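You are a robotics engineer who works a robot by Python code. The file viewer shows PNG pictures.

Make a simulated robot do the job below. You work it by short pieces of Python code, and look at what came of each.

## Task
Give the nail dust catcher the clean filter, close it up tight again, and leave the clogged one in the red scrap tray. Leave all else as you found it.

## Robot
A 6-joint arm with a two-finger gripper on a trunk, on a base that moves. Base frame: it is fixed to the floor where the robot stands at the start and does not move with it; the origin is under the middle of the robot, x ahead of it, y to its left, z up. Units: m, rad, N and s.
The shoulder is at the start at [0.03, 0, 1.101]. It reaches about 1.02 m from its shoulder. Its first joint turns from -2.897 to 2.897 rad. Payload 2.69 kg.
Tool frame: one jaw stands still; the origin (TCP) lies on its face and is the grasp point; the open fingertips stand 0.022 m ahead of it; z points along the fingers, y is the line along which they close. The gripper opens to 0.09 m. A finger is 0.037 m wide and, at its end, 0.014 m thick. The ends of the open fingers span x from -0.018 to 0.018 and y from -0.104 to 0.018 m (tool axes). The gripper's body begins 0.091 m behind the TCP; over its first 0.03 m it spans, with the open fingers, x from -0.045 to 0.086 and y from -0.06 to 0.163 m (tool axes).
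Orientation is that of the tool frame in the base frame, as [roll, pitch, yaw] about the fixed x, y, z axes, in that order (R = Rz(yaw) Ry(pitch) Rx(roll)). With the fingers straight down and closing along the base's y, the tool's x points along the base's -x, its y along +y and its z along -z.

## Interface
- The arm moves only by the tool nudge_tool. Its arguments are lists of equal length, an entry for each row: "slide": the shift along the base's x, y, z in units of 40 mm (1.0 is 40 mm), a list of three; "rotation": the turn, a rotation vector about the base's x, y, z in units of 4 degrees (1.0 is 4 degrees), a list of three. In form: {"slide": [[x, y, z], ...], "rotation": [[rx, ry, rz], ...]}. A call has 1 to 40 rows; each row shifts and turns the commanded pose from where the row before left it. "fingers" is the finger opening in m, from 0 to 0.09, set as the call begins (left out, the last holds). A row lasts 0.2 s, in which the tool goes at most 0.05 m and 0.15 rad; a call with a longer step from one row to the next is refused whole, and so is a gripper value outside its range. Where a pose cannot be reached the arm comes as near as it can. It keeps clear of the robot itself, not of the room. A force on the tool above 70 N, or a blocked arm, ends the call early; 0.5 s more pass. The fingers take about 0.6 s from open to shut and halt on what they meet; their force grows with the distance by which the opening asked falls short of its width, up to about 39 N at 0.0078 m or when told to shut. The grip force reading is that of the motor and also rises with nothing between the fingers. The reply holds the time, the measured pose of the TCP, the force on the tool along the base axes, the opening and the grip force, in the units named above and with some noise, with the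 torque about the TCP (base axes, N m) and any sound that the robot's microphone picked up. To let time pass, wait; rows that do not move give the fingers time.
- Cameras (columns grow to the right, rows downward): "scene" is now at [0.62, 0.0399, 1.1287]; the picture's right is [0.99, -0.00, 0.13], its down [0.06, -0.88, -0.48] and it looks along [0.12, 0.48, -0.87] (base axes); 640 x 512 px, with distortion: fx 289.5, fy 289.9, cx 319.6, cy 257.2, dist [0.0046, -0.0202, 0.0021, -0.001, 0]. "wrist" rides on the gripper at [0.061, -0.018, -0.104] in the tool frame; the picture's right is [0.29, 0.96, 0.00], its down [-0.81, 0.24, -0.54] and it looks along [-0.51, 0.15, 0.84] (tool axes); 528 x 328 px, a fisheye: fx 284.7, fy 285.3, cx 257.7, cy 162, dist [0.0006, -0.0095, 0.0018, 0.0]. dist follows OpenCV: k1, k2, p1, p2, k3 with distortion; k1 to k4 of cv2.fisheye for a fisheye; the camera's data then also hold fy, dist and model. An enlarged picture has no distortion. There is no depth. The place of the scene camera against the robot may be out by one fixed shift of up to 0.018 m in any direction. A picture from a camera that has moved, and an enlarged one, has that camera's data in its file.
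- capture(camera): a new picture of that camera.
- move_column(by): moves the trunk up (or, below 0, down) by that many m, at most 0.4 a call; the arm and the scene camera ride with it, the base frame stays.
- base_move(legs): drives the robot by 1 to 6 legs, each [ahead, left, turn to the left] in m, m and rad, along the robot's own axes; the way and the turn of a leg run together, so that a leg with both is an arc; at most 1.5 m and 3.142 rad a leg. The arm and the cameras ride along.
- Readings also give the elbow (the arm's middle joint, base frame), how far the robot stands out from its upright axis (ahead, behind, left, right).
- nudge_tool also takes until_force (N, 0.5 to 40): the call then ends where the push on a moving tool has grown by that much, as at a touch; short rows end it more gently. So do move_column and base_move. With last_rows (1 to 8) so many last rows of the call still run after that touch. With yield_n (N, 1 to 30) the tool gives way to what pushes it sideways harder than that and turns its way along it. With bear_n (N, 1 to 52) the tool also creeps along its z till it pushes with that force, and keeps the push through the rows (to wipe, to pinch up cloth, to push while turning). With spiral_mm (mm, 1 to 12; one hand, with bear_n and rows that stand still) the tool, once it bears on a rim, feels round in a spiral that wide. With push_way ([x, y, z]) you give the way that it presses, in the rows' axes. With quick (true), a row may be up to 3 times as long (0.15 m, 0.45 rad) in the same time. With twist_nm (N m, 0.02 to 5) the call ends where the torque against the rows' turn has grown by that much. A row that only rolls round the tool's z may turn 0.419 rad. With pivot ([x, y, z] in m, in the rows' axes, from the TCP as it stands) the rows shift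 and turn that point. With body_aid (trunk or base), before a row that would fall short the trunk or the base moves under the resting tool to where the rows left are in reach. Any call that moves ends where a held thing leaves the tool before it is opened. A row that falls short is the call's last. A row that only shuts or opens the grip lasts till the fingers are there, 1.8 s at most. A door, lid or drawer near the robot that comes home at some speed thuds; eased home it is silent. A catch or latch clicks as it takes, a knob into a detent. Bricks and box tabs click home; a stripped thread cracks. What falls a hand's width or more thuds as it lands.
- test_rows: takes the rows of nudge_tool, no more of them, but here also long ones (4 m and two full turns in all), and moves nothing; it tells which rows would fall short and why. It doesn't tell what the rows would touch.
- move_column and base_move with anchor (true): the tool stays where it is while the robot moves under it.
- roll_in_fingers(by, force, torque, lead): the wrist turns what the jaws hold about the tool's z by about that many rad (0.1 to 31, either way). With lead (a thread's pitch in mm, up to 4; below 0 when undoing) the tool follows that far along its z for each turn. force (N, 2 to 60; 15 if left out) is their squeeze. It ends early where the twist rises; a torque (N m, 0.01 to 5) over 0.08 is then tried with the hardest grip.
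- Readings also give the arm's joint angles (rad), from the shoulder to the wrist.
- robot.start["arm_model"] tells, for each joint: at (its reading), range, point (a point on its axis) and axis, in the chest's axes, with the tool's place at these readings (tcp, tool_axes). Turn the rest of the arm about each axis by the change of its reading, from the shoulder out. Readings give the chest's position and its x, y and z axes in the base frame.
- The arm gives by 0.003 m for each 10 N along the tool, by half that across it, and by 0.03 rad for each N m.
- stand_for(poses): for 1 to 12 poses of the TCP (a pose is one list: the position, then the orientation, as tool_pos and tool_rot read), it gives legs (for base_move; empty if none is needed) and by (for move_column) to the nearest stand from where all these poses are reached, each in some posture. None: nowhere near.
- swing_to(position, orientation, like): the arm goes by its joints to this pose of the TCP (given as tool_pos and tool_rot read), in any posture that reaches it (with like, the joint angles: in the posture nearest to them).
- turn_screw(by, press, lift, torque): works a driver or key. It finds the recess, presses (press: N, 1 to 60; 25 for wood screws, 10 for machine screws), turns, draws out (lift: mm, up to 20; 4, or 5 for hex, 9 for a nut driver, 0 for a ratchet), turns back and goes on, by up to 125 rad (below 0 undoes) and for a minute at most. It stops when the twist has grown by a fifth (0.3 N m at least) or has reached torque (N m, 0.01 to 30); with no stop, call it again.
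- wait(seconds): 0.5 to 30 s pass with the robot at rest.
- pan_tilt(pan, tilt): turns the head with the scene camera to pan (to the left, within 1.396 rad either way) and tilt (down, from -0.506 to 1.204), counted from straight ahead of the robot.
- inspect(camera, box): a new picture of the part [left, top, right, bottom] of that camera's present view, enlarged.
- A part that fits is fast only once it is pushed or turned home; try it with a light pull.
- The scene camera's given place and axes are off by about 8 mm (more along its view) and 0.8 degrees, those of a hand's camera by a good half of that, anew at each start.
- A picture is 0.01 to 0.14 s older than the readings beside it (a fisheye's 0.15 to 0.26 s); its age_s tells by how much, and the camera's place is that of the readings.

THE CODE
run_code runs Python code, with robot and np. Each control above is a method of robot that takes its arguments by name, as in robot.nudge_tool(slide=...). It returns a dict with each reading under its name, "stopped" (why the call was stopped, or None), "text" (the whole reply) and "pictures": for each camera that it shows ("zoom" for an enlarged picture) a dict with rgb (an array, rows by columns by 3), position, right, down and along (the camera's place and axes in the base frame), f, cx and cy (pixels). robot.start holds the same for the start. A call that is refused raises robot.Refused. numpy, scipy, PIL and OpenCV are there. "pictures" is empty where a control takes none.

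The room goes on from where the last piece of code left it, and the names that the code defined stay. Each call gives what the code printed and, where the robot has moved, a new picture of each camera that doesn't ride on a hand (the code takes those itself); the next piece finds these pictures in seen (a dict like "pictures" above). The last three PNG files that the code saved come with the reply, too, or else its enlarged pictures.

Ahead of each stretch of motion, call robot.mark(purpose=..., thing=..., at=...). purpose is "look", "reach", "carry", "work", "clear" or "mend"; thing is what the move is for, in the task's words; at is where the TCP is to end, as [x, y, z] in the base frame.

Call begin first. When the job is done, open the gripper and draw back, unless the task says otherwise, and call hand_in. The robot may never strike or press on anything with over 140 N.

Request:
begin()

```text
The code runs in /workdir/runs/start0.
t: 0.0
tool_pos: [0.6073, -0.1293, 1.056]
tool_rot: [3.141, -0.002, -3.142]
wrist_force: [0.0, 0.3, 0.6]
ft_torque: [0.01, 0.0, 0.02]
width: 0.0901
gripper_force: 0.0
joint angles: [0.22, 0.522, 0.0, 1.52, 0.0, 1.096, -0.22]
elbow: [0.2642, -0.0545, 1.4346]
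trunk travel left (down, up): [-0.169, 0.371]
robot x, y, heading: [0.0007, -0.0012, 0.0]
stands out: [0.662, 0.27, 0.27, 0.27]
chest position: [0.0031, 0.0001, 1.0999]
chest axes: [[1.0, 0.0, -0.0032], [0.0, 1.0, 0.0006], [0.0032, -0.0006, 1.0]]
head pan, tilt: [-0.133, -0.499]
at 0 s; pictures: scene
```

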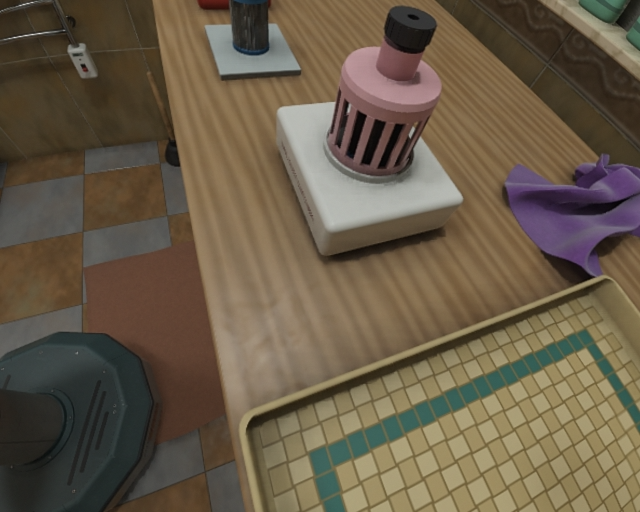

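```python
from PIL import Image
import json
s=robot.start
for k,v in s.items():
    if k not in('pictures',): print(k, v)
for k,p in s['pictures'].items():
    print(k,{a:b for a,b in p.items() if a!='rgb'})
w=robot.capture(camera='wrist')
p=w['pictures']['wrist']; print({a:b for a,b in p.items() if a!='rgb'})
Image.fromarray(p['rgb']).resize((1056,656)).save('w0.png')
c=robot.capture(camera='scene')['pictures']['scene']
Image.fromarray(c['rgb']).resize((1280,1024),Image.LANCZOS).save('s0.png')
```

```text
stopped None
text t: 0.0
tool_pos: [0.6073, -0.1293, 1.056]
tool_rot: [3.141, -0.002, -3.142]
wrist_force: [0.0, 0.3, 0.6]
ft_torque: [0.01, 0.0, 0.02]
width: 0.0901
gripper_force: 0.0
joint angles: [0.22, 0.522, 0.0, 1.52, 0.0, 1.096, -0.22]
elbow: [0.2642, -0.0545, 1.4346]
trunk travel left (down, up): [-0.169, 0.371]
robot x, y, heading: [0.0007, -0.0012, 0.0]
stands out: [0.662, 0.27, 0.27, 0.27]
chest position: [0.0031, 0.0001, 1.0999]
chest axes: [[1.0, 0.0, -0.0032], [0.0, 1.0, 0.0006], [0.0032, -0.0006, 1.0]]
head pan, tilt: [-0.133, -0.499]
t 0.0
tool_pos [0.6073, -0.1293, 1.056]
tool_rot [3.141, -0.002, -3.142]
wrist_force [0.0, 0.3, 0.6]
ft_torque [0.01, 0.0, 0.02]
width 0.0901
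gripper_force 0.0
joint angles [0.22, 0.522, 0.0, 1.52, 0.0, 1.096, -0.22]
elbow [0.2642, -0.0545, 1.4346]
trunk travel left (down, up) [-0.169, 0.371]
robot x, y, heading [0.0007, -0.0012, 0.0]
stands out [0.662, 0.27, 0.27, 0.27]
chest position [0.0031, 0.0001, 1.0999]
chest axes [[1.0, 0.0, -0.0032], [0.0, 1.0, 0.0006], [0.0032, -0.0006, 1.0]]
head pan, tilt [-0.133, -0.499]
arm_model {'at': [0.21956, 0.52203, 0.0, 1.52105, 0.00035, 1.09624, -0.21974], 'range': [[-2.86234, 2.86234], [-1.46608, 2.05949], [0.0, 0.0], [0.03491, 2.56563], [-2.86234, 2.86234], [-2.00713, 2.00713], [-3.00197, 3.00197]], 'point': [[0.027, 0.0006, -0.1724], [0.0265, 0.0007, 0.0008], [0.0853, -0.0124, 0.1064], [0.2563, -0.0506, 0.3334], [0.378, -0.0778, 0.3145], [0.5997, -0.1272, 0.1994], [0.6, -0.1273, 0.1294]], 'axis': [[0.0032, -0.0006, -1.0], [0.2178, 0.976, 0.0001], [0.0, 0.0, 0.0], [0.2178, 0.976, 0.0001], [0.8706, -0.1943, -0.452], [0.218, 0.976, 0.0004], [0.0055, -0.0008, -1.0]], 'slides': [False, False, False, False, False, False, False], 'tcp': [0.601, -0.1274, -0.0386], 'tool_axes': [[-1.0, 0.0001, -0.0055], [0.0001, 1.0, -0.0008], [0.0055, -0.0008, -1.0]]}
scene {'position': array([0.62  , 0.0399, 1.1287]), 'right': array([ 9.914e-01, -1.000e-04,  1.311e-01]), 'down': array([ 0.0628, -0.8773, -0.4757]), 'along': array([ 0.115 ,  0.4799, -0.8698]), 'f': 289.5, 'cx': 319.6, 'cy': 257.2, 'fy': 289.9, 'dist': array([ 0.0046, -0.0202,  0.0021, -0.001 ,  0.    ]), 'model': 'radial', 'age_s': 0.049}
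wrist {'position': array([ 0.5473, -0.1474,  1.1592]), 'right': array([-0.288 ,  0.9576,  0.0011]), 'down': array([0.8091, 0.2428, 0.5351]), 'along': array([ 0.5123,  0.1549, -0.8448]), 'f': 284.7, 'cx': 257.7, 'cy': 162.0, 'fy': 285.3, 'dist': array([ 0.0006, -0.0095,  0.0018,  0.    ]), 'model': 'fisheye', 'age_s': 0.166}
{'position': array([ 0.5473, -0.1474,  1.1592]), 'right': array([-0.288 ,  0.9576,  0.0011]), 'down': array([0.8091, 0.2428, 0.5351]), 'along': array([ 0.5123,  0.1549, -0.8448]), 'f': 284.7, 'cx': 257.7, 'cy': 162.0, 'fy': 285.3, 'dist': array([ 0.0006, -0.0095,  0.0018,  0.    ]), 'model': 'fisheye', 'age_s': 0.166}
at 0 s; pictures: w0.png, s0.png
```

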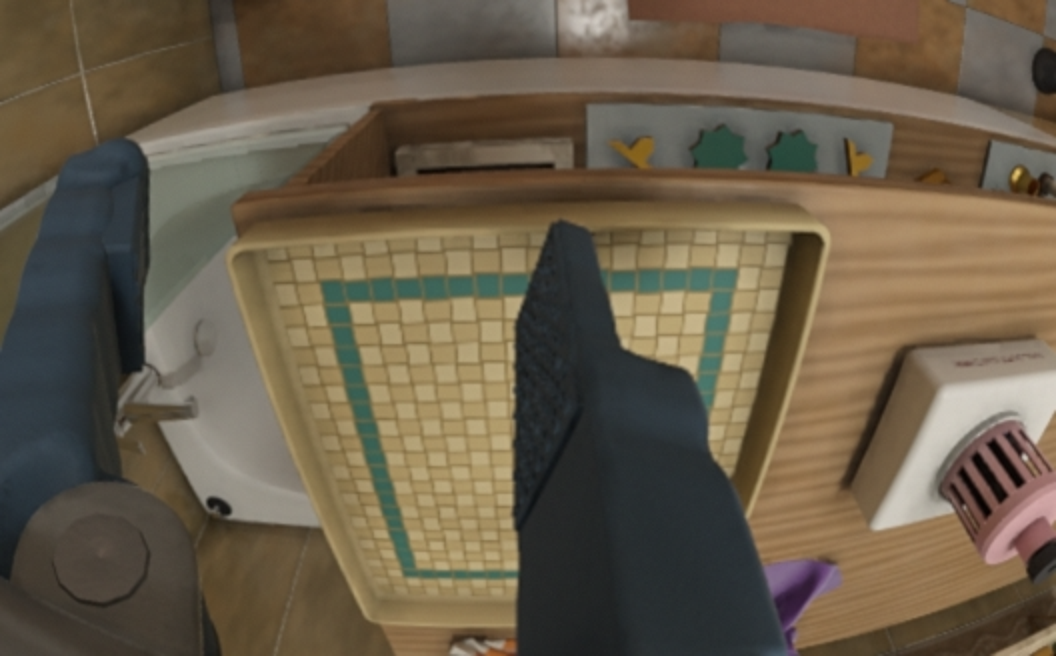

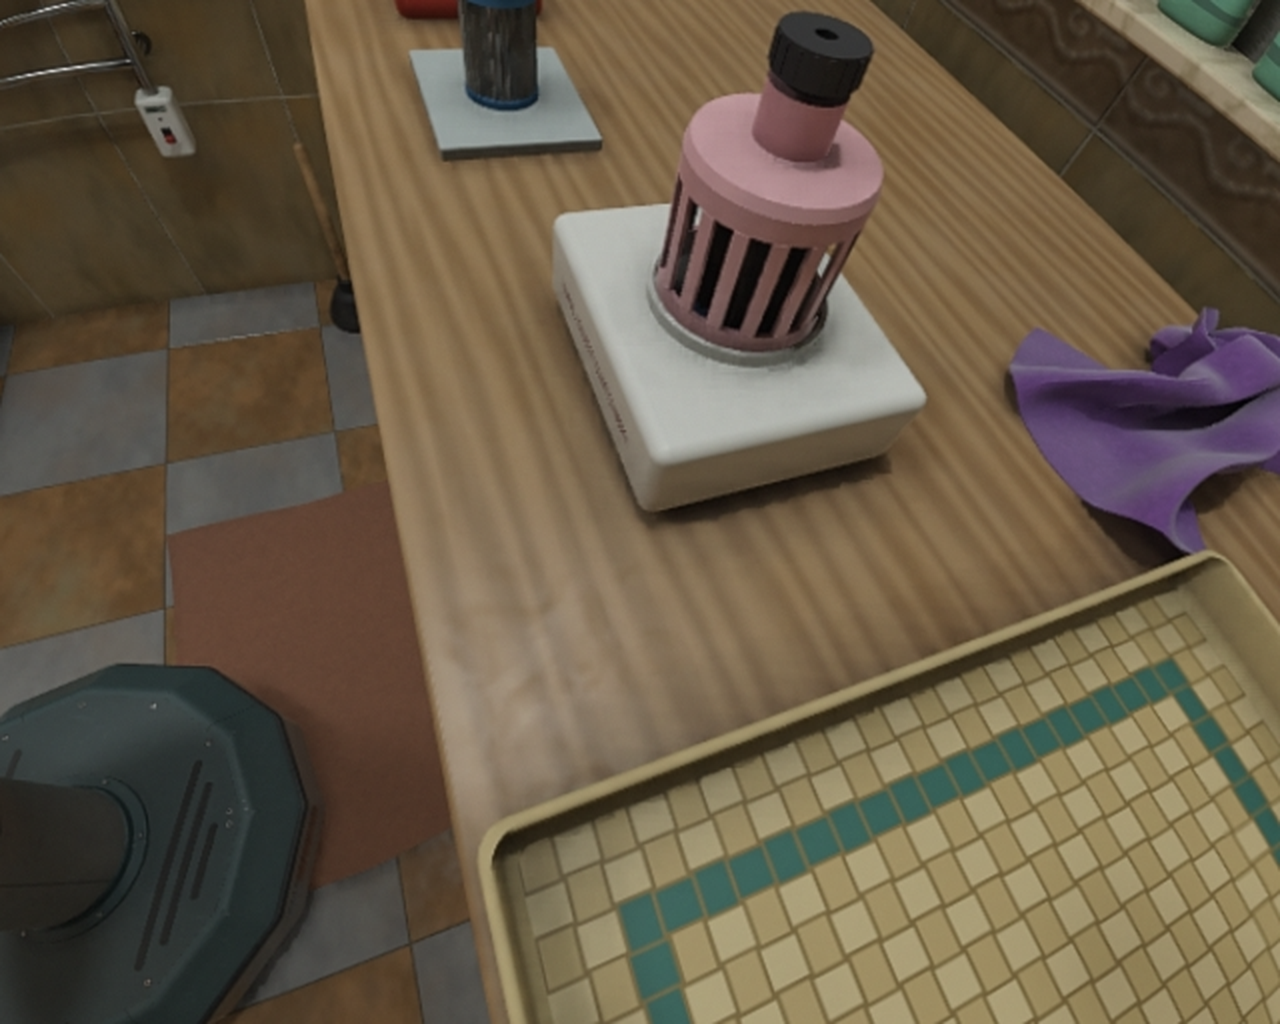

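```python
def zoom(cam,box,name):
    r=robot.inspect(camera=cam,box=box)
    p=r['pictures']['zoom']
    Image.fromarray(p['rgb']).save(name)
    print(name,p['rgb'].shape,{a:b for a,b in p.items() if a!='rgb'})
    return p
z1=zoom('scene',[180,0,320,100],'z1.png')
z2=zoom('scene',[260,0,480,270],'z2.png')
z3=zoom('wrist',[400,150,528,310],'z3.png')
```

```text
z1.png (512, 640, 3) {'position': array([0.62  , 0.0399, 1.1287]), 'right': array([ 9.914e-01, -1.000e-04,  1.311e-01]), 'down': array([ 0.0628, -0.8773, -0.4757]), 'along': array([ 0.115 ,  0.4799, -0.8698]), 'f': 1296.9, 'cx': 637.0, 'cy': 1198.0, 'age_s': 0.049}
z2.png (512, 640, 3) {'position': array([0.62  , 0.0399, 1.1287]), 'right': array([ 9.914e-01, -1.000e-04,  1.311e-01]), 'down': array([ 0.0628, -0.8773, -0.4757]), 'along': array([ 0.115 ,  0.4799, -0.8698]), 'f': 534.3, 'cx': 223.0, 'cy': 488.4, 'age_s': 0.049}
z3.png (528, 528, 3) {'position': array([ 0.5473, -0.1474,  1.1592]), 'right': array([-0.288 ,  0.9576,  0.0011]), 'down': array([0.8091, 0.2428, 0.5351]), 'along': array([ 0.5123,  0.1549, -0.8448]), 'f': 460.7, 'cx': -252.1, 'cy': 65.2, 'age_s': 0.166}
at 0 s; pictures: z1.png, z2.png, z3.png
```

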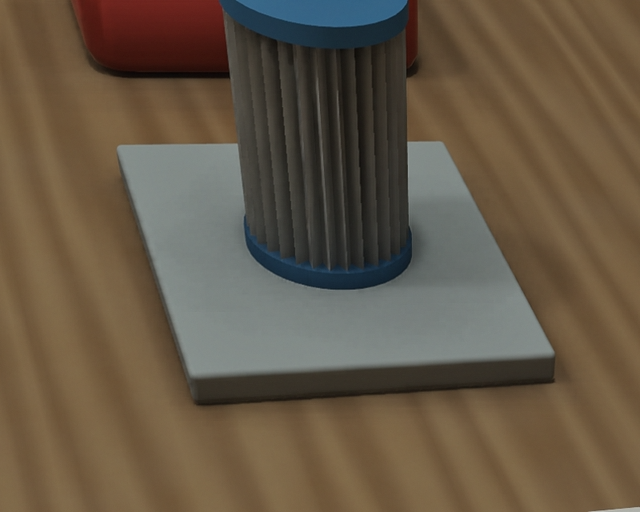

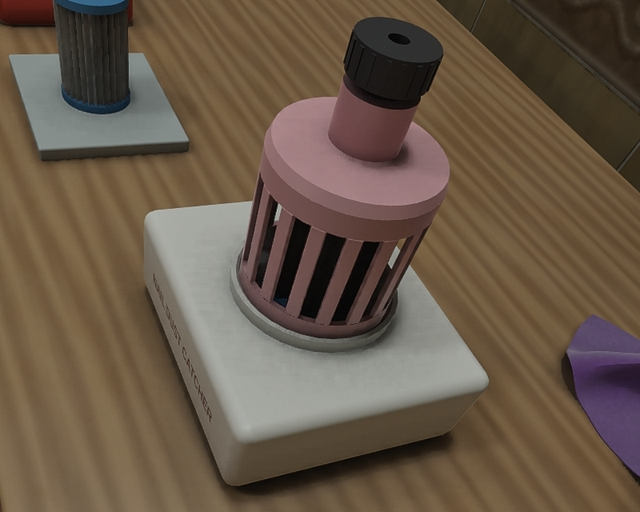

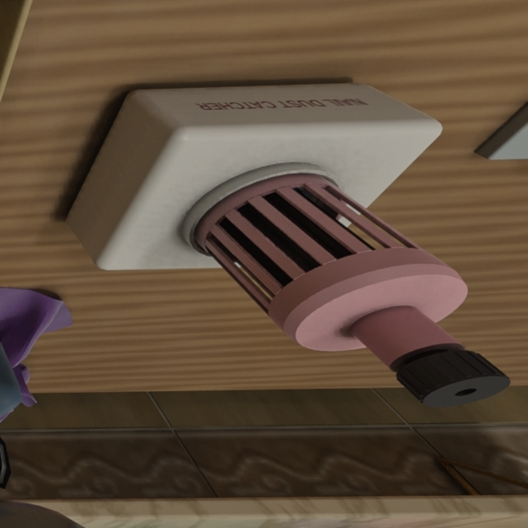

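```python
import cv2
def ray(p,u,v):
    f=p['f'];fy=p.get('fy',f)
    K=np.array([[f,0,p['cx']],[0,fy,p['cy']],[0,0,1.]])
    pt=np.array([[[u,v]]],float)
    m=p.get('model')
    if m=='fisheye': x,y=cv2.fisheye.undistortPoints(pt,K,np.array(p['dist'],float))[0,0]
    elif m=='radial': x,y=cv2.undistortPoints(pt,K,np.array(p['dist'],float))[0,0]
    else: x,y=(u-p['cx'])/f,(v-p['cy'])/fy
    d=x*np.array(p['right'])+y*np.array(p['down'])+np.array(p['along'])
    return np.array(p['position']),d/np.linalg.norm(d)
def proj(p,X):
    X=np.atleast_2d(np.array(X,float))-np.array(p['position'])
    c=np.stack([X@p['right'],X@p['down'],X@p['along']],1)
    f=p['f'];fy=p.get('fy',f)
    K=np.array([[f,0,p['cx']],[0,fy,p['cy']],[0,0,1.]])
    m=p.get('model')
    if m=='fisheye': o=cv2.fisheye.projectPoints(c[None],np.zeros(3),np.zeros(3),K,np.array(p['dist'],float))[0][0]
    elif m=='radial': o=cv2.projectPoints(c,np.zeros(3),np.zeros(3),K,np.array(p['dist'],float))[0][:,0]
    else: o=np.stack([c[:,0]/c[:,2]*f+p['cx'],c[:,1]/c[:,2]*fy+p['cy']],1)
    return o
def tri(*rs):
    A=np.zeros((3,3));b=np.zeros(3)
    for o,d in rs:
        M=np.eye(3)-np.outer(d,d);A+=M;b+=M@o
    X=np.linalg.solve(A,b)
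    return X.round(4),[round(float(np.linalg.norm(np.cross(X-o,d))),4) for o,d in rs]
def onz(p,u,v,z):
    o,d=ray(p,u,v);return (o+d*(z-o[2])/d[2]).round(4)
S0=c;W0=p
print('knob hole',tri(ray(z2,399,39),ray(z3,467,391)))
print('box near corner top',tri(ray(z2,240,437),ray(z3,182,131)))
print('box near corner bottom',tri(ray(z2,230,484),ray(z3,132,91)))
print('box +x corner top',tri(ray(z2,487,380),ray(z3,103,266)))
print('box +y corner top',tri(ray(z2,149,214),ray(z3,440,127)))
print('tray corner',tri(ray(S0,245,417),ray(W0,413,115)))
print('pad corner',tri(ray(z2,41,152),ray(z3,488,156)))
```

```text
knob hole (array([0.6795, 0.2291, 1.0628]), [0.0009, 0.0009])
box near corner top (array([0.6532, 0.1754, 0.9322]), [0.0005, 0.0005])
box near corner bottom (array([0.655 , 0.1774, 0.8854]), [0.001, 0.001])
box +x corner top (array([0.7838, 0.2211, 0.9337]), [0.0007, 0.0007])
box +y corner top (array([0.6025, 0.3195, 0.9365]), [0.0015, 0.0015])
tray corner (array([0.5985, 0.04  , 0.9051]), [0.0014, 0.0014])
pad corner (array([0.5837, 0.1945, 1.0251]), [0.0107, 0.0107])
at 0 s; pictures: none, as the robot has not moved
```

```python
def st(r):
    print({k:r[k] for k in ('t','tool_pos','tool_rot','wrist_force','ft_torque','width','gripper_force','joint angles','stopped') if k in r})
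robot.mark(purpose='reach',thing='knob of the nail dust catcher',at=[0.607,-0.129,1.206])
r=robot.move_column(by=0.15); print(r['text'])
S1=robot.capture(camera='scene')['pictures']['scene']
W1=robot.capture(camera='wrist')['pictures']['wrist']
Image.fromarray(S1['rgb']).resize((1280,1024),Image.LANCZOS).save('s1.png')
Image.fromarray(W1['rgb']).resize((1056,656),Image.LANCZOS).save('w1.png')
print({a:b for a,b in S1.items() if a!='rgb'})
```

```text
t: 2.4
tool_pos: [0.6085, -0.1278, 1.2056]
tool_rot: [3.139, -0.002, -3.142]
wrist_force: [0.2, 0.4, -0.1]
ft_torque: [-0.01, -0.01, -0.03]
width: 0.0901
gripper_force: 0.1
joint angles: [0.22, 0.522, 0.0, 1.518, 0.0, 1.1, -0.22]
elbow: [0.2608, -0.0519, 1.5802]
trunk travel left (down, up): [-0.319, 0.221]
robot x, y, heading: [0.0007, -0.0012, 0.0]
stands out: [0.663, 0.27, 0.27, 0.27]
chest position: [0.0034, -0.0018, 1.2503]
chest axes: [[1.0, 0.0, -0.0033], [0.0, 1.0, 0.0006], [0.0033, -0.0006, 1.0]]
head pan, tilt: [-0.133, -0.499]
{'position': array([0.6207, 0.0399, 1.2784]), 'right': array([ 9.915e-01, -2.000e-04,  1.298e-01]), 'down': array([ 0.0621, -0.877 , -0.4764]), 'along': array([ 0.1139,  0.4804, -0.8696]), 'f': 289.5, 'cx': 319.6, 'cy': 257.2, 'fy': 289.9, 'dist': array([ 0.0046, -0.0202,  0.0021, -0.001 ,  0.    ]), 'model': 'radial', 'age_s': 0.027}
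at 2 s; pictures: scene, s1.png, w1.png
```

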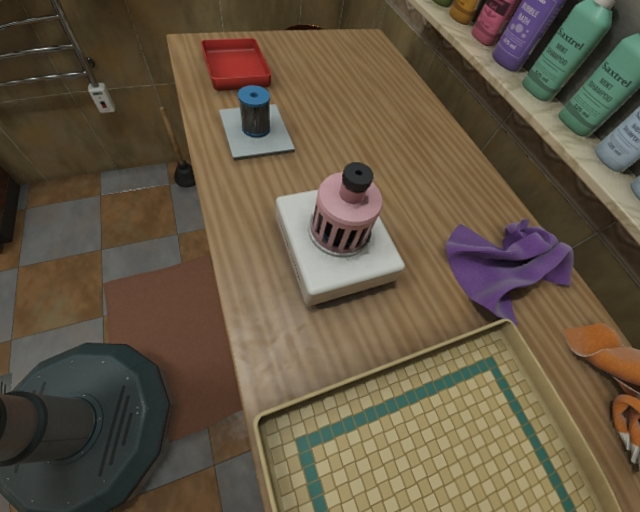

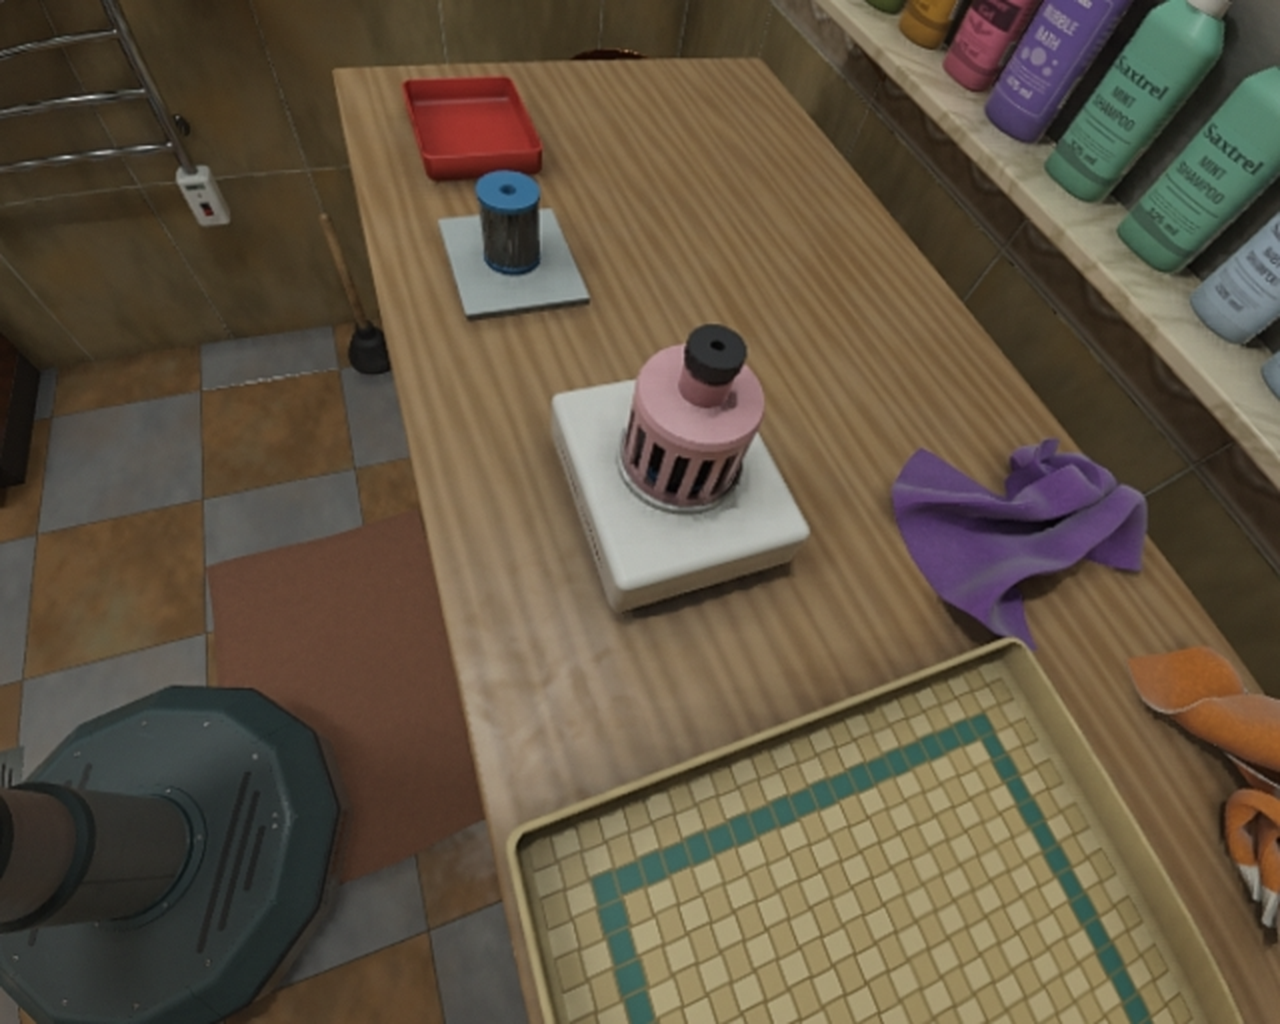

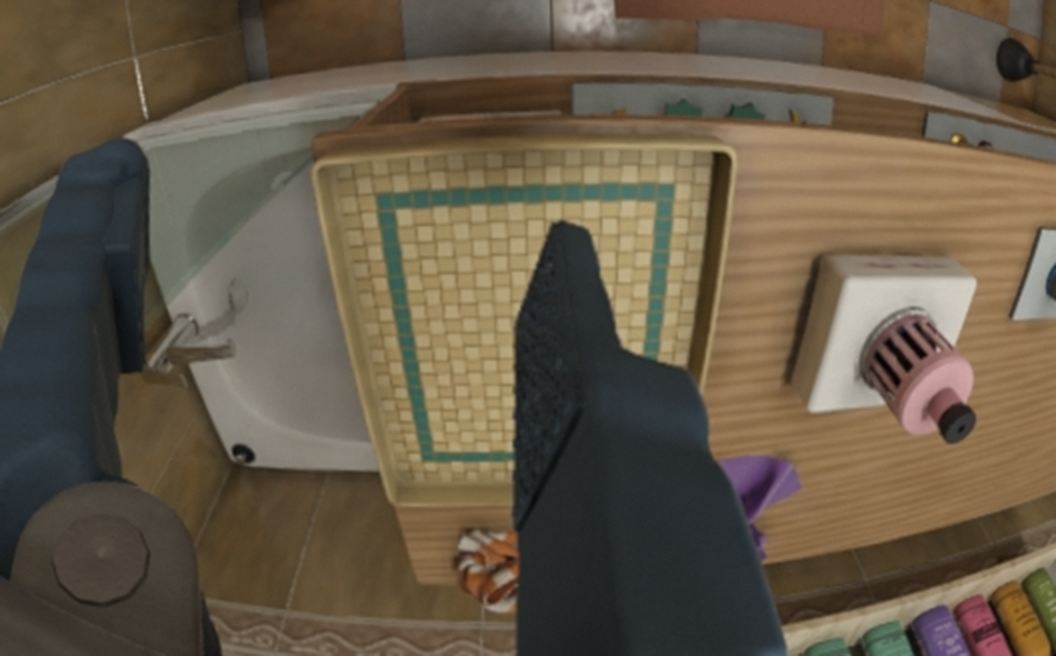

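```python
z4=zoom('scene',[195,25,315,165],'z4.png')
z5=zoom('scene',[265,150,415,315],'z5.png')
z6=zoom('wrist',[385,115,500,230],'z6.png')
```

```text
z4.png (512, 640, 3) {'position': array([0.6207, 0.0399, 1.2784]), 'right': array([ 9.915e-01, -2.000e-04,  1.298e-01]), 'down': array([ 0.0621, -0.877 , -0.4764]), 'along': array([ 0.1139,  0.4804, -0.8696]), 'f': 1034.4, 'cx': 552.9, 'cy': 841.4, 'age_s': 0.027}
z5.png (512, 640, 3) {'position': array([0.6207, 0.0399, 1.2784]), 'right': array([ 9.915e-01, -2.000e-04,  1.298e-01]), 'down': array([ 0.0621, -0.877 , -0.4764]), 'along': array([ 0.1139,  0.4804, -0.8696]), 'f': 897.8, 'cx': 256.3, 'cy': 333.1, 'age_s': 0.027}
z6.png (528, 528, 3) {'position': array([ 0.546 , -0.1474,  1.3105]), 'right': array([-0.2881,  0.9576,  0.0022]), 'down': array([0.8096, 0.2423, 0.5346]), 'along': array([ 0.5114,  0.1559, -0.8451]), 'f': 750.2, 'cx': -360.1, 'cy': 224.1, 'age_s': 0.178}
at 2 s; pictures: z4.png, z5.png, z6.png
```

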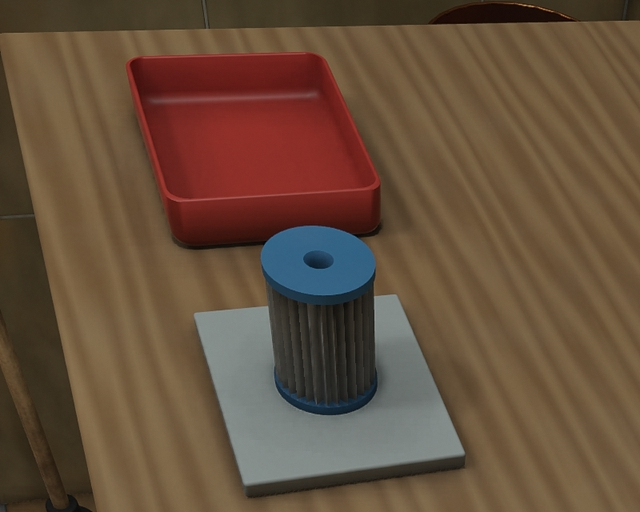

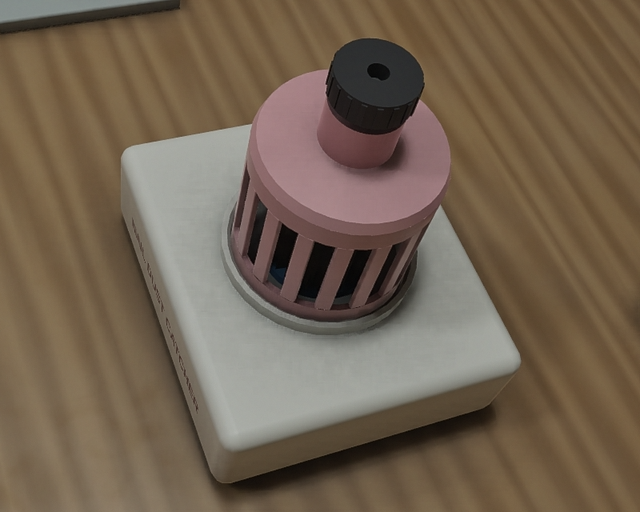

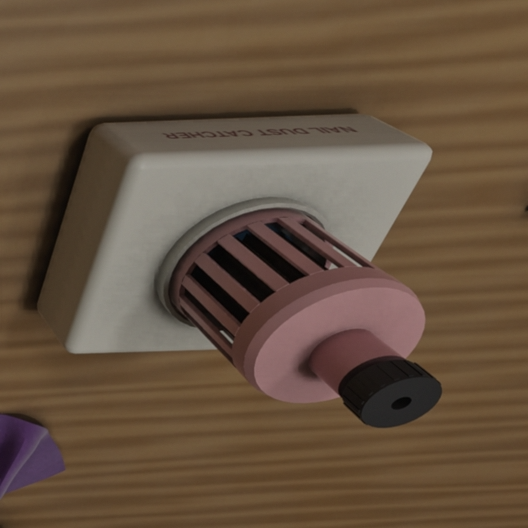

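```python
print('knob S',tri(ray(z2,399,39),ray(z5,378,71.5)))
print('knob W',tri(ray(z3,467,391),ray(z6,401.5,402.5)))
print('knob all',tri(ray(z2,399,39),ray(z5,378,71.5),ray(z3,467,391),ray(z6,401.5,402.5)))
print('pad FL top',tri(ray(z1,192,378),ray(z4,245,486)))
print('pad FL bot',tri(ray(z1,196,404),ray(z4,247,497)))
print('pad FR top',tri(ray(z1,554,354),ray(z4,465,455)))
print('pad BL',tri(ray(z1,117,146),ray(z4,194,313)))
print('pad BR',tri(ray(z1,443,142),ray(z4,397,295)))
print('box corner bot S',tri(ray(z2,232,485),ray(z5,222,483)))
print('box corner top S',tri(ray(z2,240,437),ray(z5,228,444)))
print('box corner bot W',tri(ray(z3,132,91),ray(z6,95,124)))
print('box corner top W',tri(ray(z3,182,131),ray(z6,137,158)))
print('filter bottom front',tri(ray(z1,335,289),ray(z4,328,415)))
for z in (0.885,0.89,0.895):
    print(z,'filter base L/R',onz(z4,275,384,z),onz(z4,378,380,z))
for z in (0.95,0.955,0.96,0.965,0.97):
    print(z,'filter top',onz(z4,318,259,z),onz(z4,262,261,z),onz(z4,376,260,z))
for uv in [(127,60),(320,53),(380,187),(168,199)]: print('tray',onz(z4,*uv,0.91))
print('tray bottom',onz(z4,180,247,0.882))
print('counter edge',onz(S1,167,35,0.882),onz(S1,265,500,0.882),onz(S1,381,29,0.882))
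print('floor',[onz(S1,*uv,0) for uv in [(185,182),(20,185),(10,243),(100,171),(165,162)]])
print('cloth',[onz(S1,*uv,0.89) for uv in [(447,245),(460,225),(515,320)]])
```

```text
knob S (array([0.6967, 0.2815, 1.0441]), [0.0004, 0.0004])
knob W (array([0.6974, 0.2859, 1.0487]), [0.0009, 0.0009])
knob all (array([0.6953, 0.2786, 1.049 ]), [0.0037, 0.0014, 0.0016, 0.0038])
pad FL top (array([0.5129, 0.4573, 0.881 ]), [0.0003, 0.0003])
pad FL bot (array([0.5124, 0.459 , 0.8719]), [0.0002, 0.0002])
pad FR top (array([0.6245, 0.4956, 0.8821]), [0.0001, 0.0001])
pad BL (array([0.4661, 0.589 , 0.8814]), [0.0002, 0.0002])
pad BR (array([0.5784, 0.6266, 0.882 ]), [0.0002, 0.0002])
box corner bot S (array([0.657 , 0.1785, 0.8821]), [0.0005, 0.0005])
box corner top S (array([0.6553, 0.1819, 0.9224]), [0.0001, 0.0001])
box corner bot W (array([0.6541, 0.1817, 0.8825]), [0.0012, 0.0012])
box corner top W (array([0.6543, 0.1835, 0.9269]), [0.001, 0.001])
filter bottom front (array([0.5497, 0.5151, 0.8826]), [0.0009, 0.0009])
0.885 filter base L/R [0.5187 0.5322 0.885 ] [0.5735 0.5449 0.885 ]
0.89 filter base L/R [0.52  0.526 0.89 ] [0.5741 0.5385 0.89  ]
0.895 filter base L/R [0.5213 0.5197 0.895 ] [0.5747 0.532  0.895 ]
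0.95 filter top [0.5446 0.5471 0.95  ] [0.518  0.5399 0.95  ] [0.573  0.5521 0.95  ]
0.955 filter top [0.5457 0.5393 0.955 ] [0.5196 0.5323 0.955 ] [0.5738 0.5443 0.955 ]
0.96 filter top [0.5469 0.5316 0.96  ] [0.5211 0.5247 0.96  ] [0.5745 0.5365 0.96  ]
0.965 filter top [0.5481 0.5239 0.965 ] [0.5227 0.517  0.965 ] [0.5752 0.5287 0.965 ]
0.97 filter top [0.5492 0.5162 0.97  ] [0.5242 0.5094 0.97  ] [0.5759 0.5209 0.97  ]
tray [0.3975 0.7876 0.91  ]
tray [0.513  0.8299 0.91  ]
tray [0.5638 0.6864 0.91  ]
tray [0.4468 0.647  0.91  ]
tray bottom [0.4485 0.6471 0.882 ]
counter edge [0.2968 0.8529 0.882 ] [ 0.6143 -0.0384  0.882 ] [0.8587 1.051  0.882 ]
floor [array([0.0447, 1.1638, 0.    ]), array([-0.7525,  1.0608,  0.    ]), array([-0.6388,  0.7227,  0.    ]), array([-0.4024,  1.1924,  0.    ]), array([-0.0931,  1.2984,  0.    ])]
cloth [array([0.8895, 0.2937, 0.89  ]), array([0.9243, 0.3381, 0.89  ]), array([0.9716, 0.1675, 0.89  ])]
at 2 s; pictures: none, as the robot has not moved
```

```python
robot.mark(purpose='reach',thing='knob of the nail dust catcher',at=[0.55,-0.11,1.206])
r=robot.base_move(legs=[[0.0,0.29,-0.47]]); print(r['text'])
S2=robot.capture(camera='scene')['pictures']['scene']
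W2=robot.capture(camera='wrist')['pictures']['wrist']
Image.fromarray(W2['rgb']).resize((1056,656),Image.LANCZOS).save('w1.png')
print({a:b for a,b in S2.items() if a!='rgb'})
print(proj(S2,[[0.6967,0.2815,1.0441],[0.5457,0.5393,0.955]]))
```

```text
t: 4.7
tool_pos: [0.5509, -0.1093, 1.2074]
tool_rot: [3.139, -0.002, 2.675]
wrist_force: [-0.1, 0.9, 0.4]
ft_torque: [-0.01, -0.02, 0.01]
width: 0.0901
gripper_force: 0.0
joint angles: [0.22, 0.522, 0.0, 1.52, 0.002, 1.098, -0.22]
elbow: [0.2758, 0.117, 1.5856]
trunk travel left (down, up): [-0.319, 0.221]
robot x, y, heading: [0.066, 0.2758, -0.461]
stands out: [0.662, 0.27, 0.27, 0.27]
chest position: [0.0702, 0.2776, 1.2496]
chest axes: [[0.893, -0.45, -0.0033], [0.45, 0.893, 0.0004], [0.0027, -0.0019, 1.0]]
head pan, tilt: [-0.133, -0.499]
{'position': array([0.638 , 0.0361, 1.2785]), 'right': array([ 0.8854, -0.4463,  0.1301]), 'down': array([-0.339 , -0.8113, -0.4763]), 'along': array([ 0.3181,  0.3775, -0.8696]), 'f': 289.5, 'cx': 319.6, 'cy': 257.2, 'fy': 289.9, 'dist': array([ 0.0046, -0.0202,  0.0021, -0.001 ,  0.    ]), 'model': 'radial', 'age_s': 0.042}
[[238.72387891 158.6428778 ]
 [ 93.85610773 113.28150154]]
at 5 s; pictures: scene, w1.png
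```

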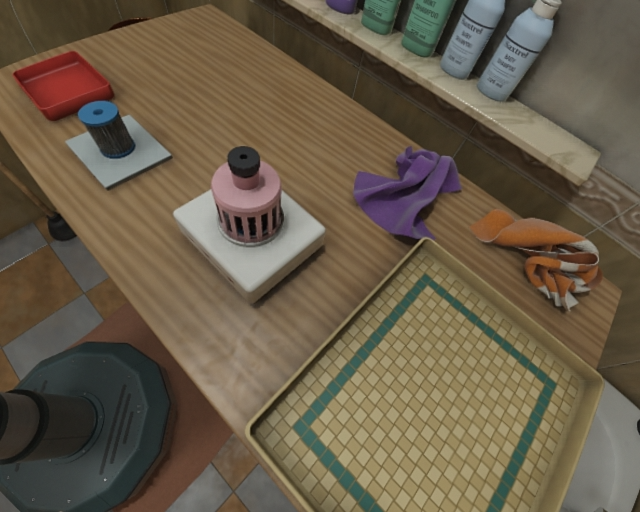

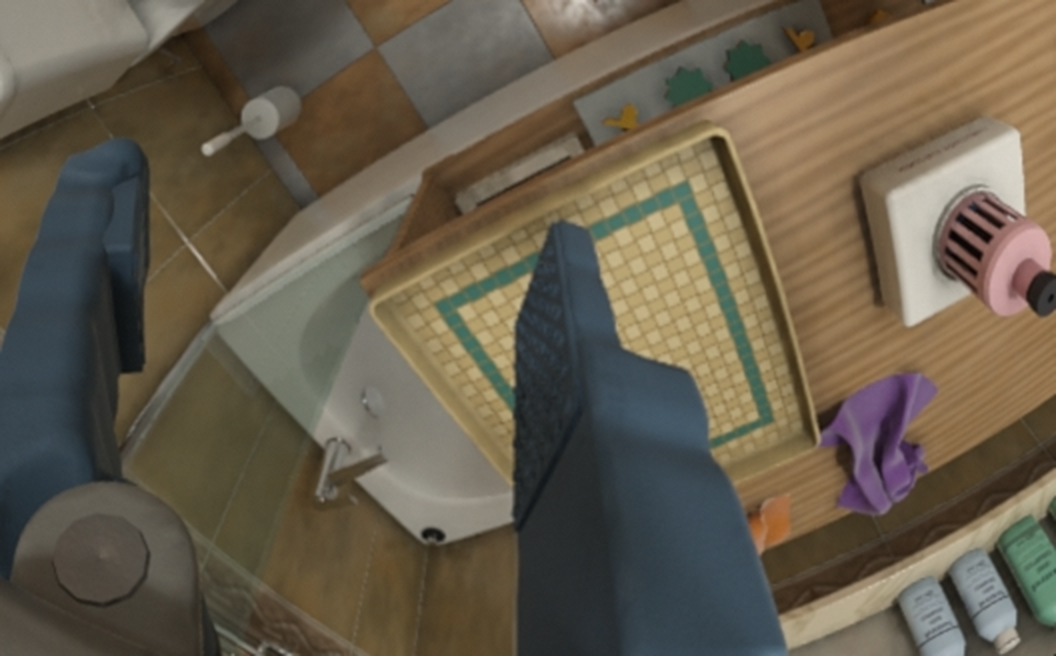

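```python
for i in range(5):
    q=robot.capture(camera='wrist')
    print({k:v for k,v in q.items() if k!='pictures'}, q['pictures']['wrist']['position'],q['pictures']['wrist']['along'])
from scipy.spatial.transform import Rotation as Ro
def Rdown(yaw): return Ro.from_euler('z',yaw)*Ro.from_matrix(np.diag([-1.,1,-1]))
poses=[[*P,*Rdown(y).as_euler('xyz')] for P,y in [((0.7,0.3,1.05),0),((0.7,0.3,1.17),0),((0.75,0.48,0.9),0),((0.55,0.56,0.94),0),((0.48,0.76,0.94),0)]]
print(robot.stand_for(poses=poses)['text'])
```

```text
{'stopped': None, 'text': 'taken', 'taken': ''} [ 0.4887 -0.0971  1.3106] [ 0.5275 -0.0908 -0.8447]
{'stopped': None, 'text': 'taken', 'taken': ''} [ 0.4887 -0.0971  1.3106] [ 0.5275 -0.0908 -0.8447]
{'stopped': None, 'text': 'taken', 'taken': ''} [ 0.4887 -0.0971  1.3106] [ 0.5275 -0.0908 -0.8447]
{'stopped': None, 'text': 'taken', 'taken': ''} [ 0.4887 -0.0971  1.3106] [ 0.5275 -0.0908 -0.8447]
{'stopped': None, 'text': 'taken', 'taken': ''} [ 0.4887 -0.0971  1.3106] [ 0.5275 -0.0908 -0.8447]
legs: [[0.075, 0.075, 0.0]]
by: 0.0
at 5 s; pictures: scene
```

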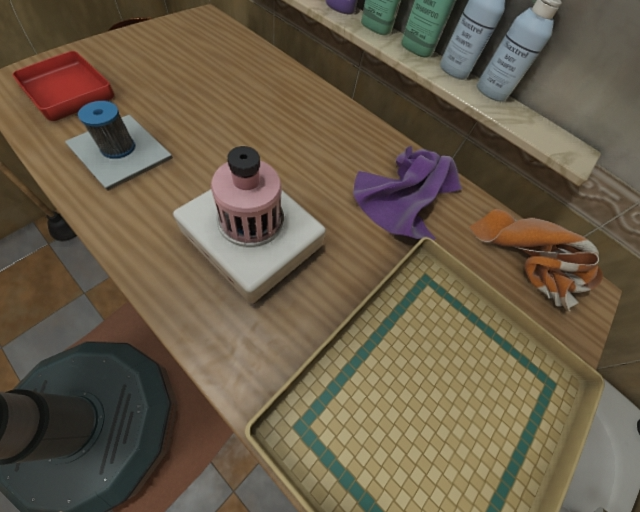

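```python
last=r
def cur():
    return np.array(last['tool_pos']),Ro.from_euler('xyz',last['tool_rot'])
def test(P,R):
    p0,R0=cur()
    return robot.test_rows(slide=[list((np.array(P)-p0)/0.04)],rotation=[list((R*R0.inv()).as_rotvec()/np.radians(4))])['text']
for P,y in [((0.7,0.3,1.05),0),((0.7,0.3,1.17),0),((0.7,0.31,0.98),0),((0.75,0.48,0.9),0),((0.70,0.45,0.9),0),((0.70,0.50,0.97),0),((0.6,0.42,0.9),0),((0.66,0.12,0.9),0),((0.55,0.56,0.94),0),((0.48,0.76,0.94),0),((0.48,0.76,0.94),0.3)]:
    print(P,y,robot.stand_for(poses=[[*P,*Rdown(y).as_euler('xyz')]])['text'].replace('\n',' '),'|',test(P,Rdown(y)))
```

```text
(0.7, 0.3, 1.05) 0 legs: [] by: 0.0 | every row is in reach
(0.7, 0.3, 1.17) 0 legs: [] by: 0.0 | every row is in reach
(0.7, 0.31, 0.98) 0 legs: [] by: 0.0 | every row is in reach
(0.75, 0.48, 0.9) 0 legs: [[0.075, 0.075, 0.0]] by: 0.0 | every row is in reach
(0.7, 0.45, 0.9) 0 legs: [[0.0, 0.075, 0.0]] by: 0.0 | every row is in reach
(0.7, 0.5, 0.97) 0 legs: [[0.075, 0.0, 0.0]] by: 0.0 | every row is in reach
(0.6, 0.42, 0.9) 0 legs: [] by: 0.0 | every row is in reach
(0.66, 0.12, 0.9) 0 legs: [] by: 0.0 | every row is in reach
(0.55, 0.56, 0.94) 0 legs: [] by: 0.0 | every row is in reach
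(0.48, 0.76, 0.94) 0 legs: [] by: 0.0 | every row is in reach
(0.48, 0.76, 0.94) 0.3 legs: [] by: 0.0 | every row is in reach
at 5 s; pictures: scene
```

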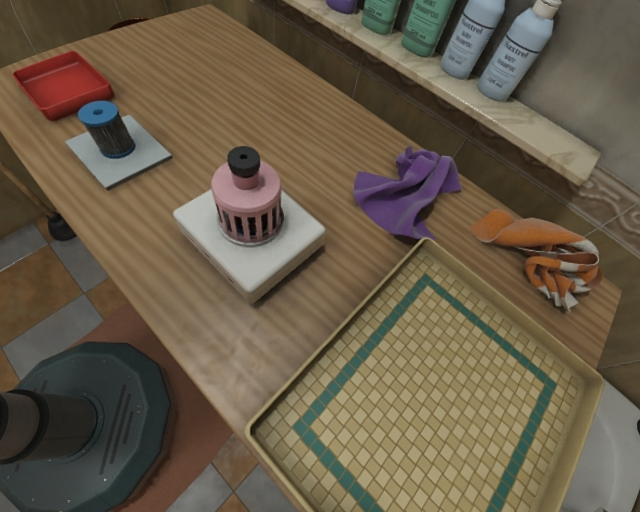

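```python
CMD={'p':np.array(last['tool_pos']),'R':Ro.from_euler('xyz',last['tool_rot'])}
def path_rows(pts,R0,R1,vmax=0.045,blend=0.04,nmin=2,wmax=0.12,rot_span=(0,1)):
    pts=[np.array(p,float) for p in pts]
    dense=[pts[0]]
    for i in range(1,len(pts)-1):
        a,b,c=pts[i-1],pts[i],pts[i+1]
        bl=blend[i-1] if hasattr(blend,'__len__') else blend
        la,lc=np.linalg.norm(b-a),np.linalg.norm(c-b)
        A=b+(a-b)/la*min(bl,la*(0.5 if i>1 else 1));C=b+(c-b)/lc*min(bl,lc*(0.5 if i<len(pts)-2 else 1))
        for t in np.linspace(0,1,15): dense.append((1-t)**2*A+2*t*(1-t)*b+t*t*C)
    dense.append(pts[-1]);dense=np.array(dense)
    s=np.r_[0,np.cumsum(np.linalg.norm(np.diff(dense,axis=0),axis=1))];L=s[-1]
    rv=(R1*R0.inv()).as_rotvec();ang=np.linalg.norm(rv)
    n=nmin
    while True:
        k=np.arange(n)+0.5
        w=np.minimum(1,np.minimum(k,n-k)/2.2);w/=w.sum()
        u=np.r_[0,np.cumsum(w)]
        ur=np.clip((u-rot_span[0])/(rot_span[1]-rot_span[0]),0,1)
        if w.max()*L<=vmax and np.diff(ur).max()*ang<=wmax: break
        n+=1
    P=np.stack([np.interp(u*L,s,dense[:,j]) for j in range(3)],1)
    return (np.diff(P,axis=0)/0.04).tolist(),(np.outer(np.diff(ur),rv)/np.radians(4)).tolist()
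def go(*pts,R=None,fingers=None,vmax=0.045,blend=0.04,nmin=2,still=0,rot_span=(0,1),**kw):
    global last
    R1=R if R is not None else CMD['R']
    sl,ro=path_rows([CMD['p'],*pts],CMD['R'],R1,vmax,blend,nmin,rot_span=rot_span)
    sl+=[[0,0,0]]*still;ro+=[[0,0,0]]*still
    if fingers is not None: kw['fingers']=fingers
    r=robot.nudge_tool(slide=sl,rotation=ro,**kw);last=r
    if r['stopped']: CMD['p']=np.array(r['tool_pos']);CMD['R']=R1
    else: CMD['p']=np.array(pts[-1],float);CMD['R']=R1
    show(r);return r
def show(r):
    print(' | '.join(l for l in r['text'].split('\n') if not l.startswith(('elbow','trunk','robot x','stands','chest axes','head'))))
def grip(w,n=1):
    global last
    r=robot.nudge_tool(slide=[[0,0,0]]*n,rotation=[[0,0,0]]*n,fingers=w);last=r;show(r);return r
def cap(cam,name=None):
    p=robot.capture(camera=cam)['pictures'][cam]
    if name: Image.fromarray(p['rgb']).resize((p['rgb'].shape[1]*2,p['rgb'].shape[0]*2),Image.LANCZOS).save(name)
    return p
def zoom(cam,box,name):
    p=robot.inspect(camera=cam,box=[int(round(b)) for b in box])['pictures']['zoom']
    Image.fromarray(p['rgb']).save(name);return p
def zat(cam,X,half,name):
    p=cap(cam);u,v=proj(p,X)[0];H,W=p['rgb'].shape[:2]
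    return zoom(cam,[max(0,u-half),max(0,v-half),min(W,u+half),min(H,v+half)],name)
Z_ref=zat('scene',[0.70,0.28,1.02],40,'ref.png')
Z_fil=zat('scene',[0.55,0.54,0.92],40,'ref2.png')
robot.mark(purpose='reach',thing='knob of the nail dust catcher',at=[0.70,0.308,1.15])
go([0.70,0.308,1.15],R=Rdown(0),fingers=0.055)
W3=cap('wrist','w1.png')
z7=zat('wrist',[0.70,0.282,1.03],60,'z7.png')
```

```text
t: 8.4 | tool_pos: [0.6984, 0.3096, 1.15] | tool_rot: [3.141, -0.001, 3.141] | wrist_force: [-0.1, -0.7, -0.8] | ft_torque: [-0.01, -0.03, -0.01] | width: 0.0547 | gripper_force: 0.0 | joint angles: [-0.539, 0.616, 0.0, 1.52, 0.002, 1.004, 0.072] | joints allow a turn about the tool's z of: [2.793, -2.967] | chest position: [0.0697, 0.2791, 1.249]
at 8 s; pictures: scene, ref2.png, w1.png, z7.png
```

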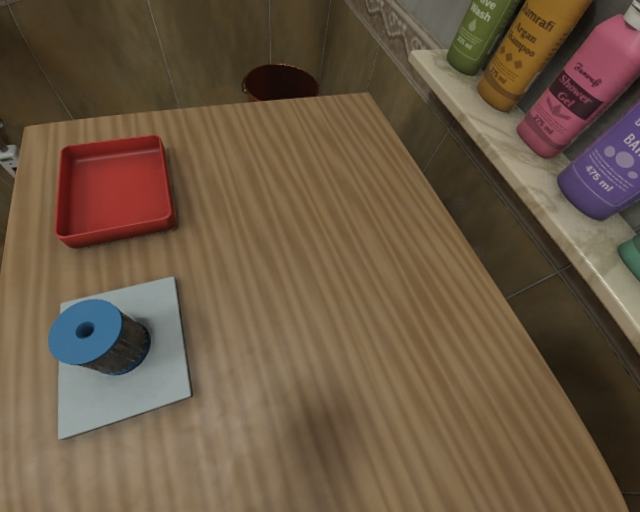

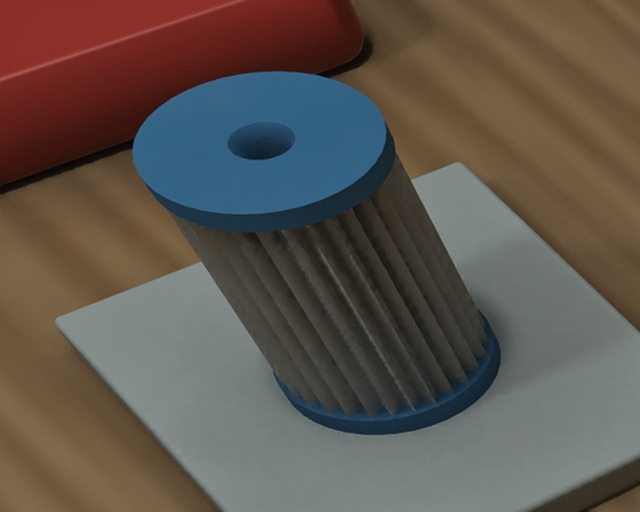

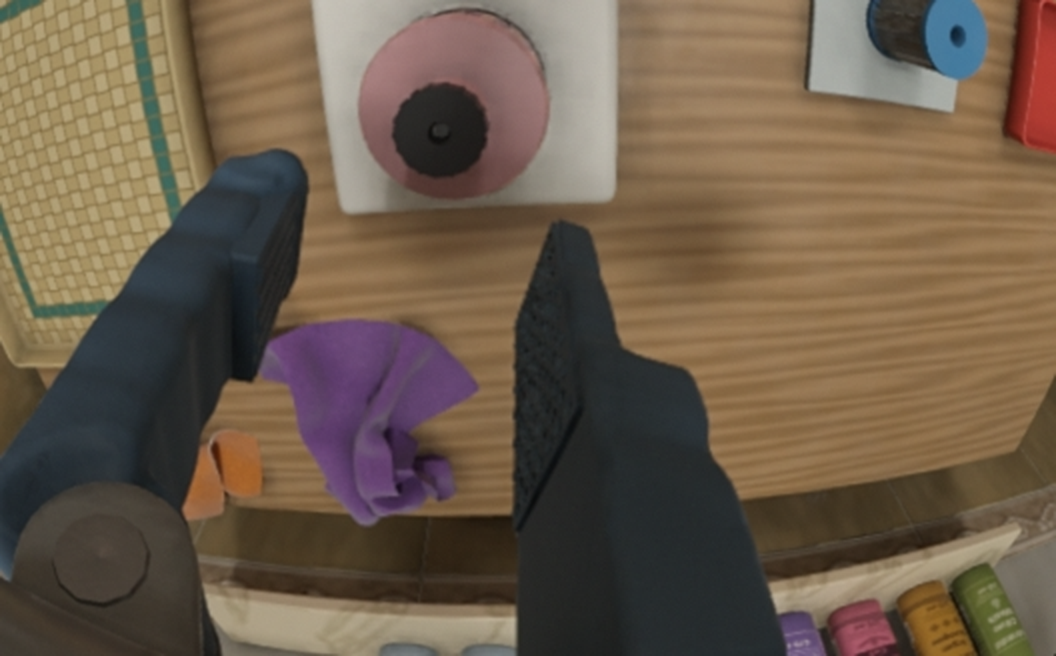

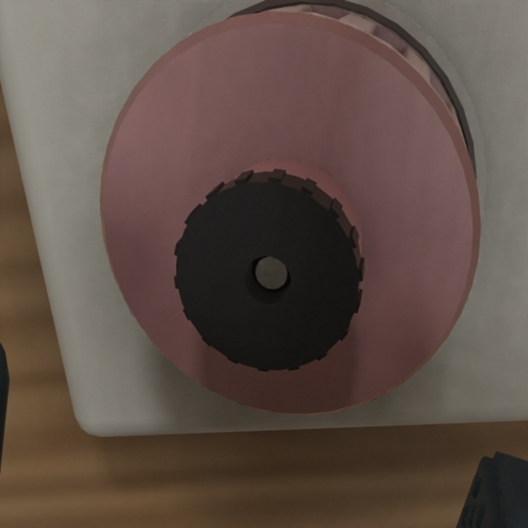

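```python
S3=cap('scene')
print({a:b for a,b in S3.items() if a!='rgb'})
p0,R0=cur()
print('scene in tool frame',R0.inv().apply(S3['position']-p0))
print('knob W3+W1',tri(ray(z7,269,279),ray(z6,401.5,402.5)))
for z in (1.04,1.045,1.05): print(onz(z7,269,279,z), onz(z7,176,279,z), onz(z7,363,279,z))
z8=zat('scene',[0.55,0.54,0.92],70,'z8.png')
Image.fromarray(Z_ref['rgb']).save('ref.png')
```

```text
{'position': array([0.7119, 0.4784, 1.2223]), 'right': array([ 9.913e-01, -1.000e-04,  1.313e-01]), 'down': array([ 0.0631, -0.8768, -0.4767]), 'along': array([ 0.1152,  0.4808, -0.8692]), 'f': 289.5, 'cx': 319.6, 'cy': 257.2, 'fy': 289.9, 'dist': array([ 0.0046, -0.0202,  0.0021, -0.001 ,  0.    ]), 'model': 'radial', 'age_s': 0.047}
scene in tool frame [-0.01332765  0.1688508  -0.07221331]
knob W3+W1 (array([0.6932, 0.2799, 1.0524]), [0.0011, 0.0011])
[0.6953 0.2794 1.04  ] [0.7006 0.2618 1.04  ] [0.6899 0.2972 1.04  ]
[0.694  0.2797 1.045 ] [0.6991 0.2625 1.045 ] [0.6887 0.2971 1.045 ]
[0.6927 0.28   1.05  ] [0.6977 0.2632 1.05  ] [0.6876 0.297  1.05  ]
at 8 s; pictures: z8.png, ref.png
```

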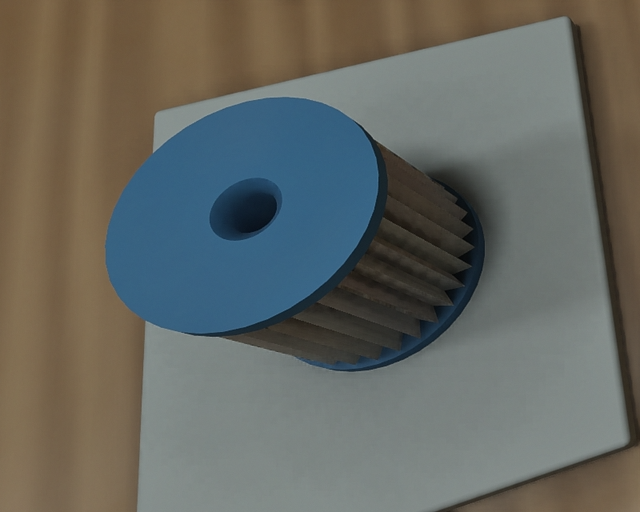

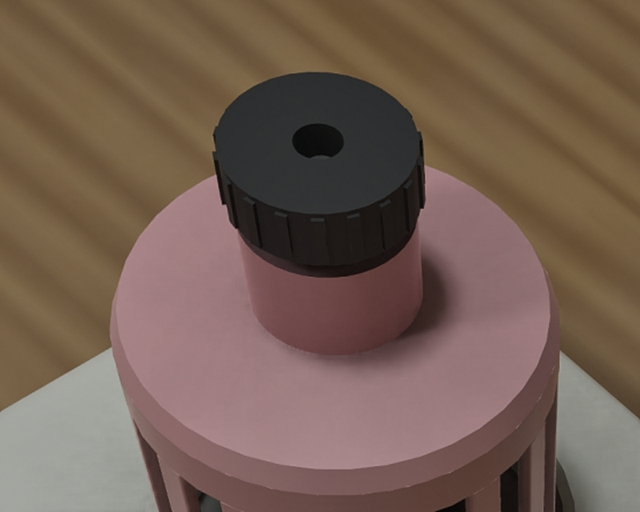

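```python
z9=zat('scene',[0.48,0.738,0.89],75,'z9.png')
robot.mark(purpose='look',thing='knob of the nail dust catcher',at=[0.70,0.308,1.15])
r=robot.pan_tilt(pan=0.0,tilt=0.8);last=r;show(r)
S4=cap('scene')
print({a:b for a,b in S4.items() if a!='rgb'})
p0,R0=cur()
print('scene in tool frame',R0.inv().apply(S4['position']-p0))
z10=zat('scene',[0.694,0.28,1.01],70,'z10.png')
```

```text
t: 10.2 | tool_pos: [0.6987, 0.3097, 1.1497] | tool_rot: [3.141, -0.002, 3.141] | wrist_force: [0.5, 0.2, 0.2] | ft_torque: [-0.01, 0.01, 0.01] | width: 0.0547 | gripper_force: 0.0 | joint angles: [-0.539, 0.618, 0.0, 1.518, 0.002, 1.004, 0.072] | chest position: [0.0699, 0.2791, 1.249]
{'position': array([0.7001, 0.3321, 1.2124]), 'right': array([ 1.0e+00,  2.0e-04, -1.9e-03]), 'down': array([ 0.0015, -0.698 ,  0.7161]), 'along': array([-0.0012, -0.7161, -0.698 ]), 'f': 289.5, 'cx': 319.6, 'cy': 257.2, 'fy': 289.9, 'dist': array([ 0.0046, -0.0202,  0.0021, -0.001 ,  0.    ]), 'model': 'radial', 'age_s': 0.049}
scene in tool frame [-0.00126132  0.02243798 -0.06268936]
at 10 s; pictures: scene, z9.png, z10.png
```

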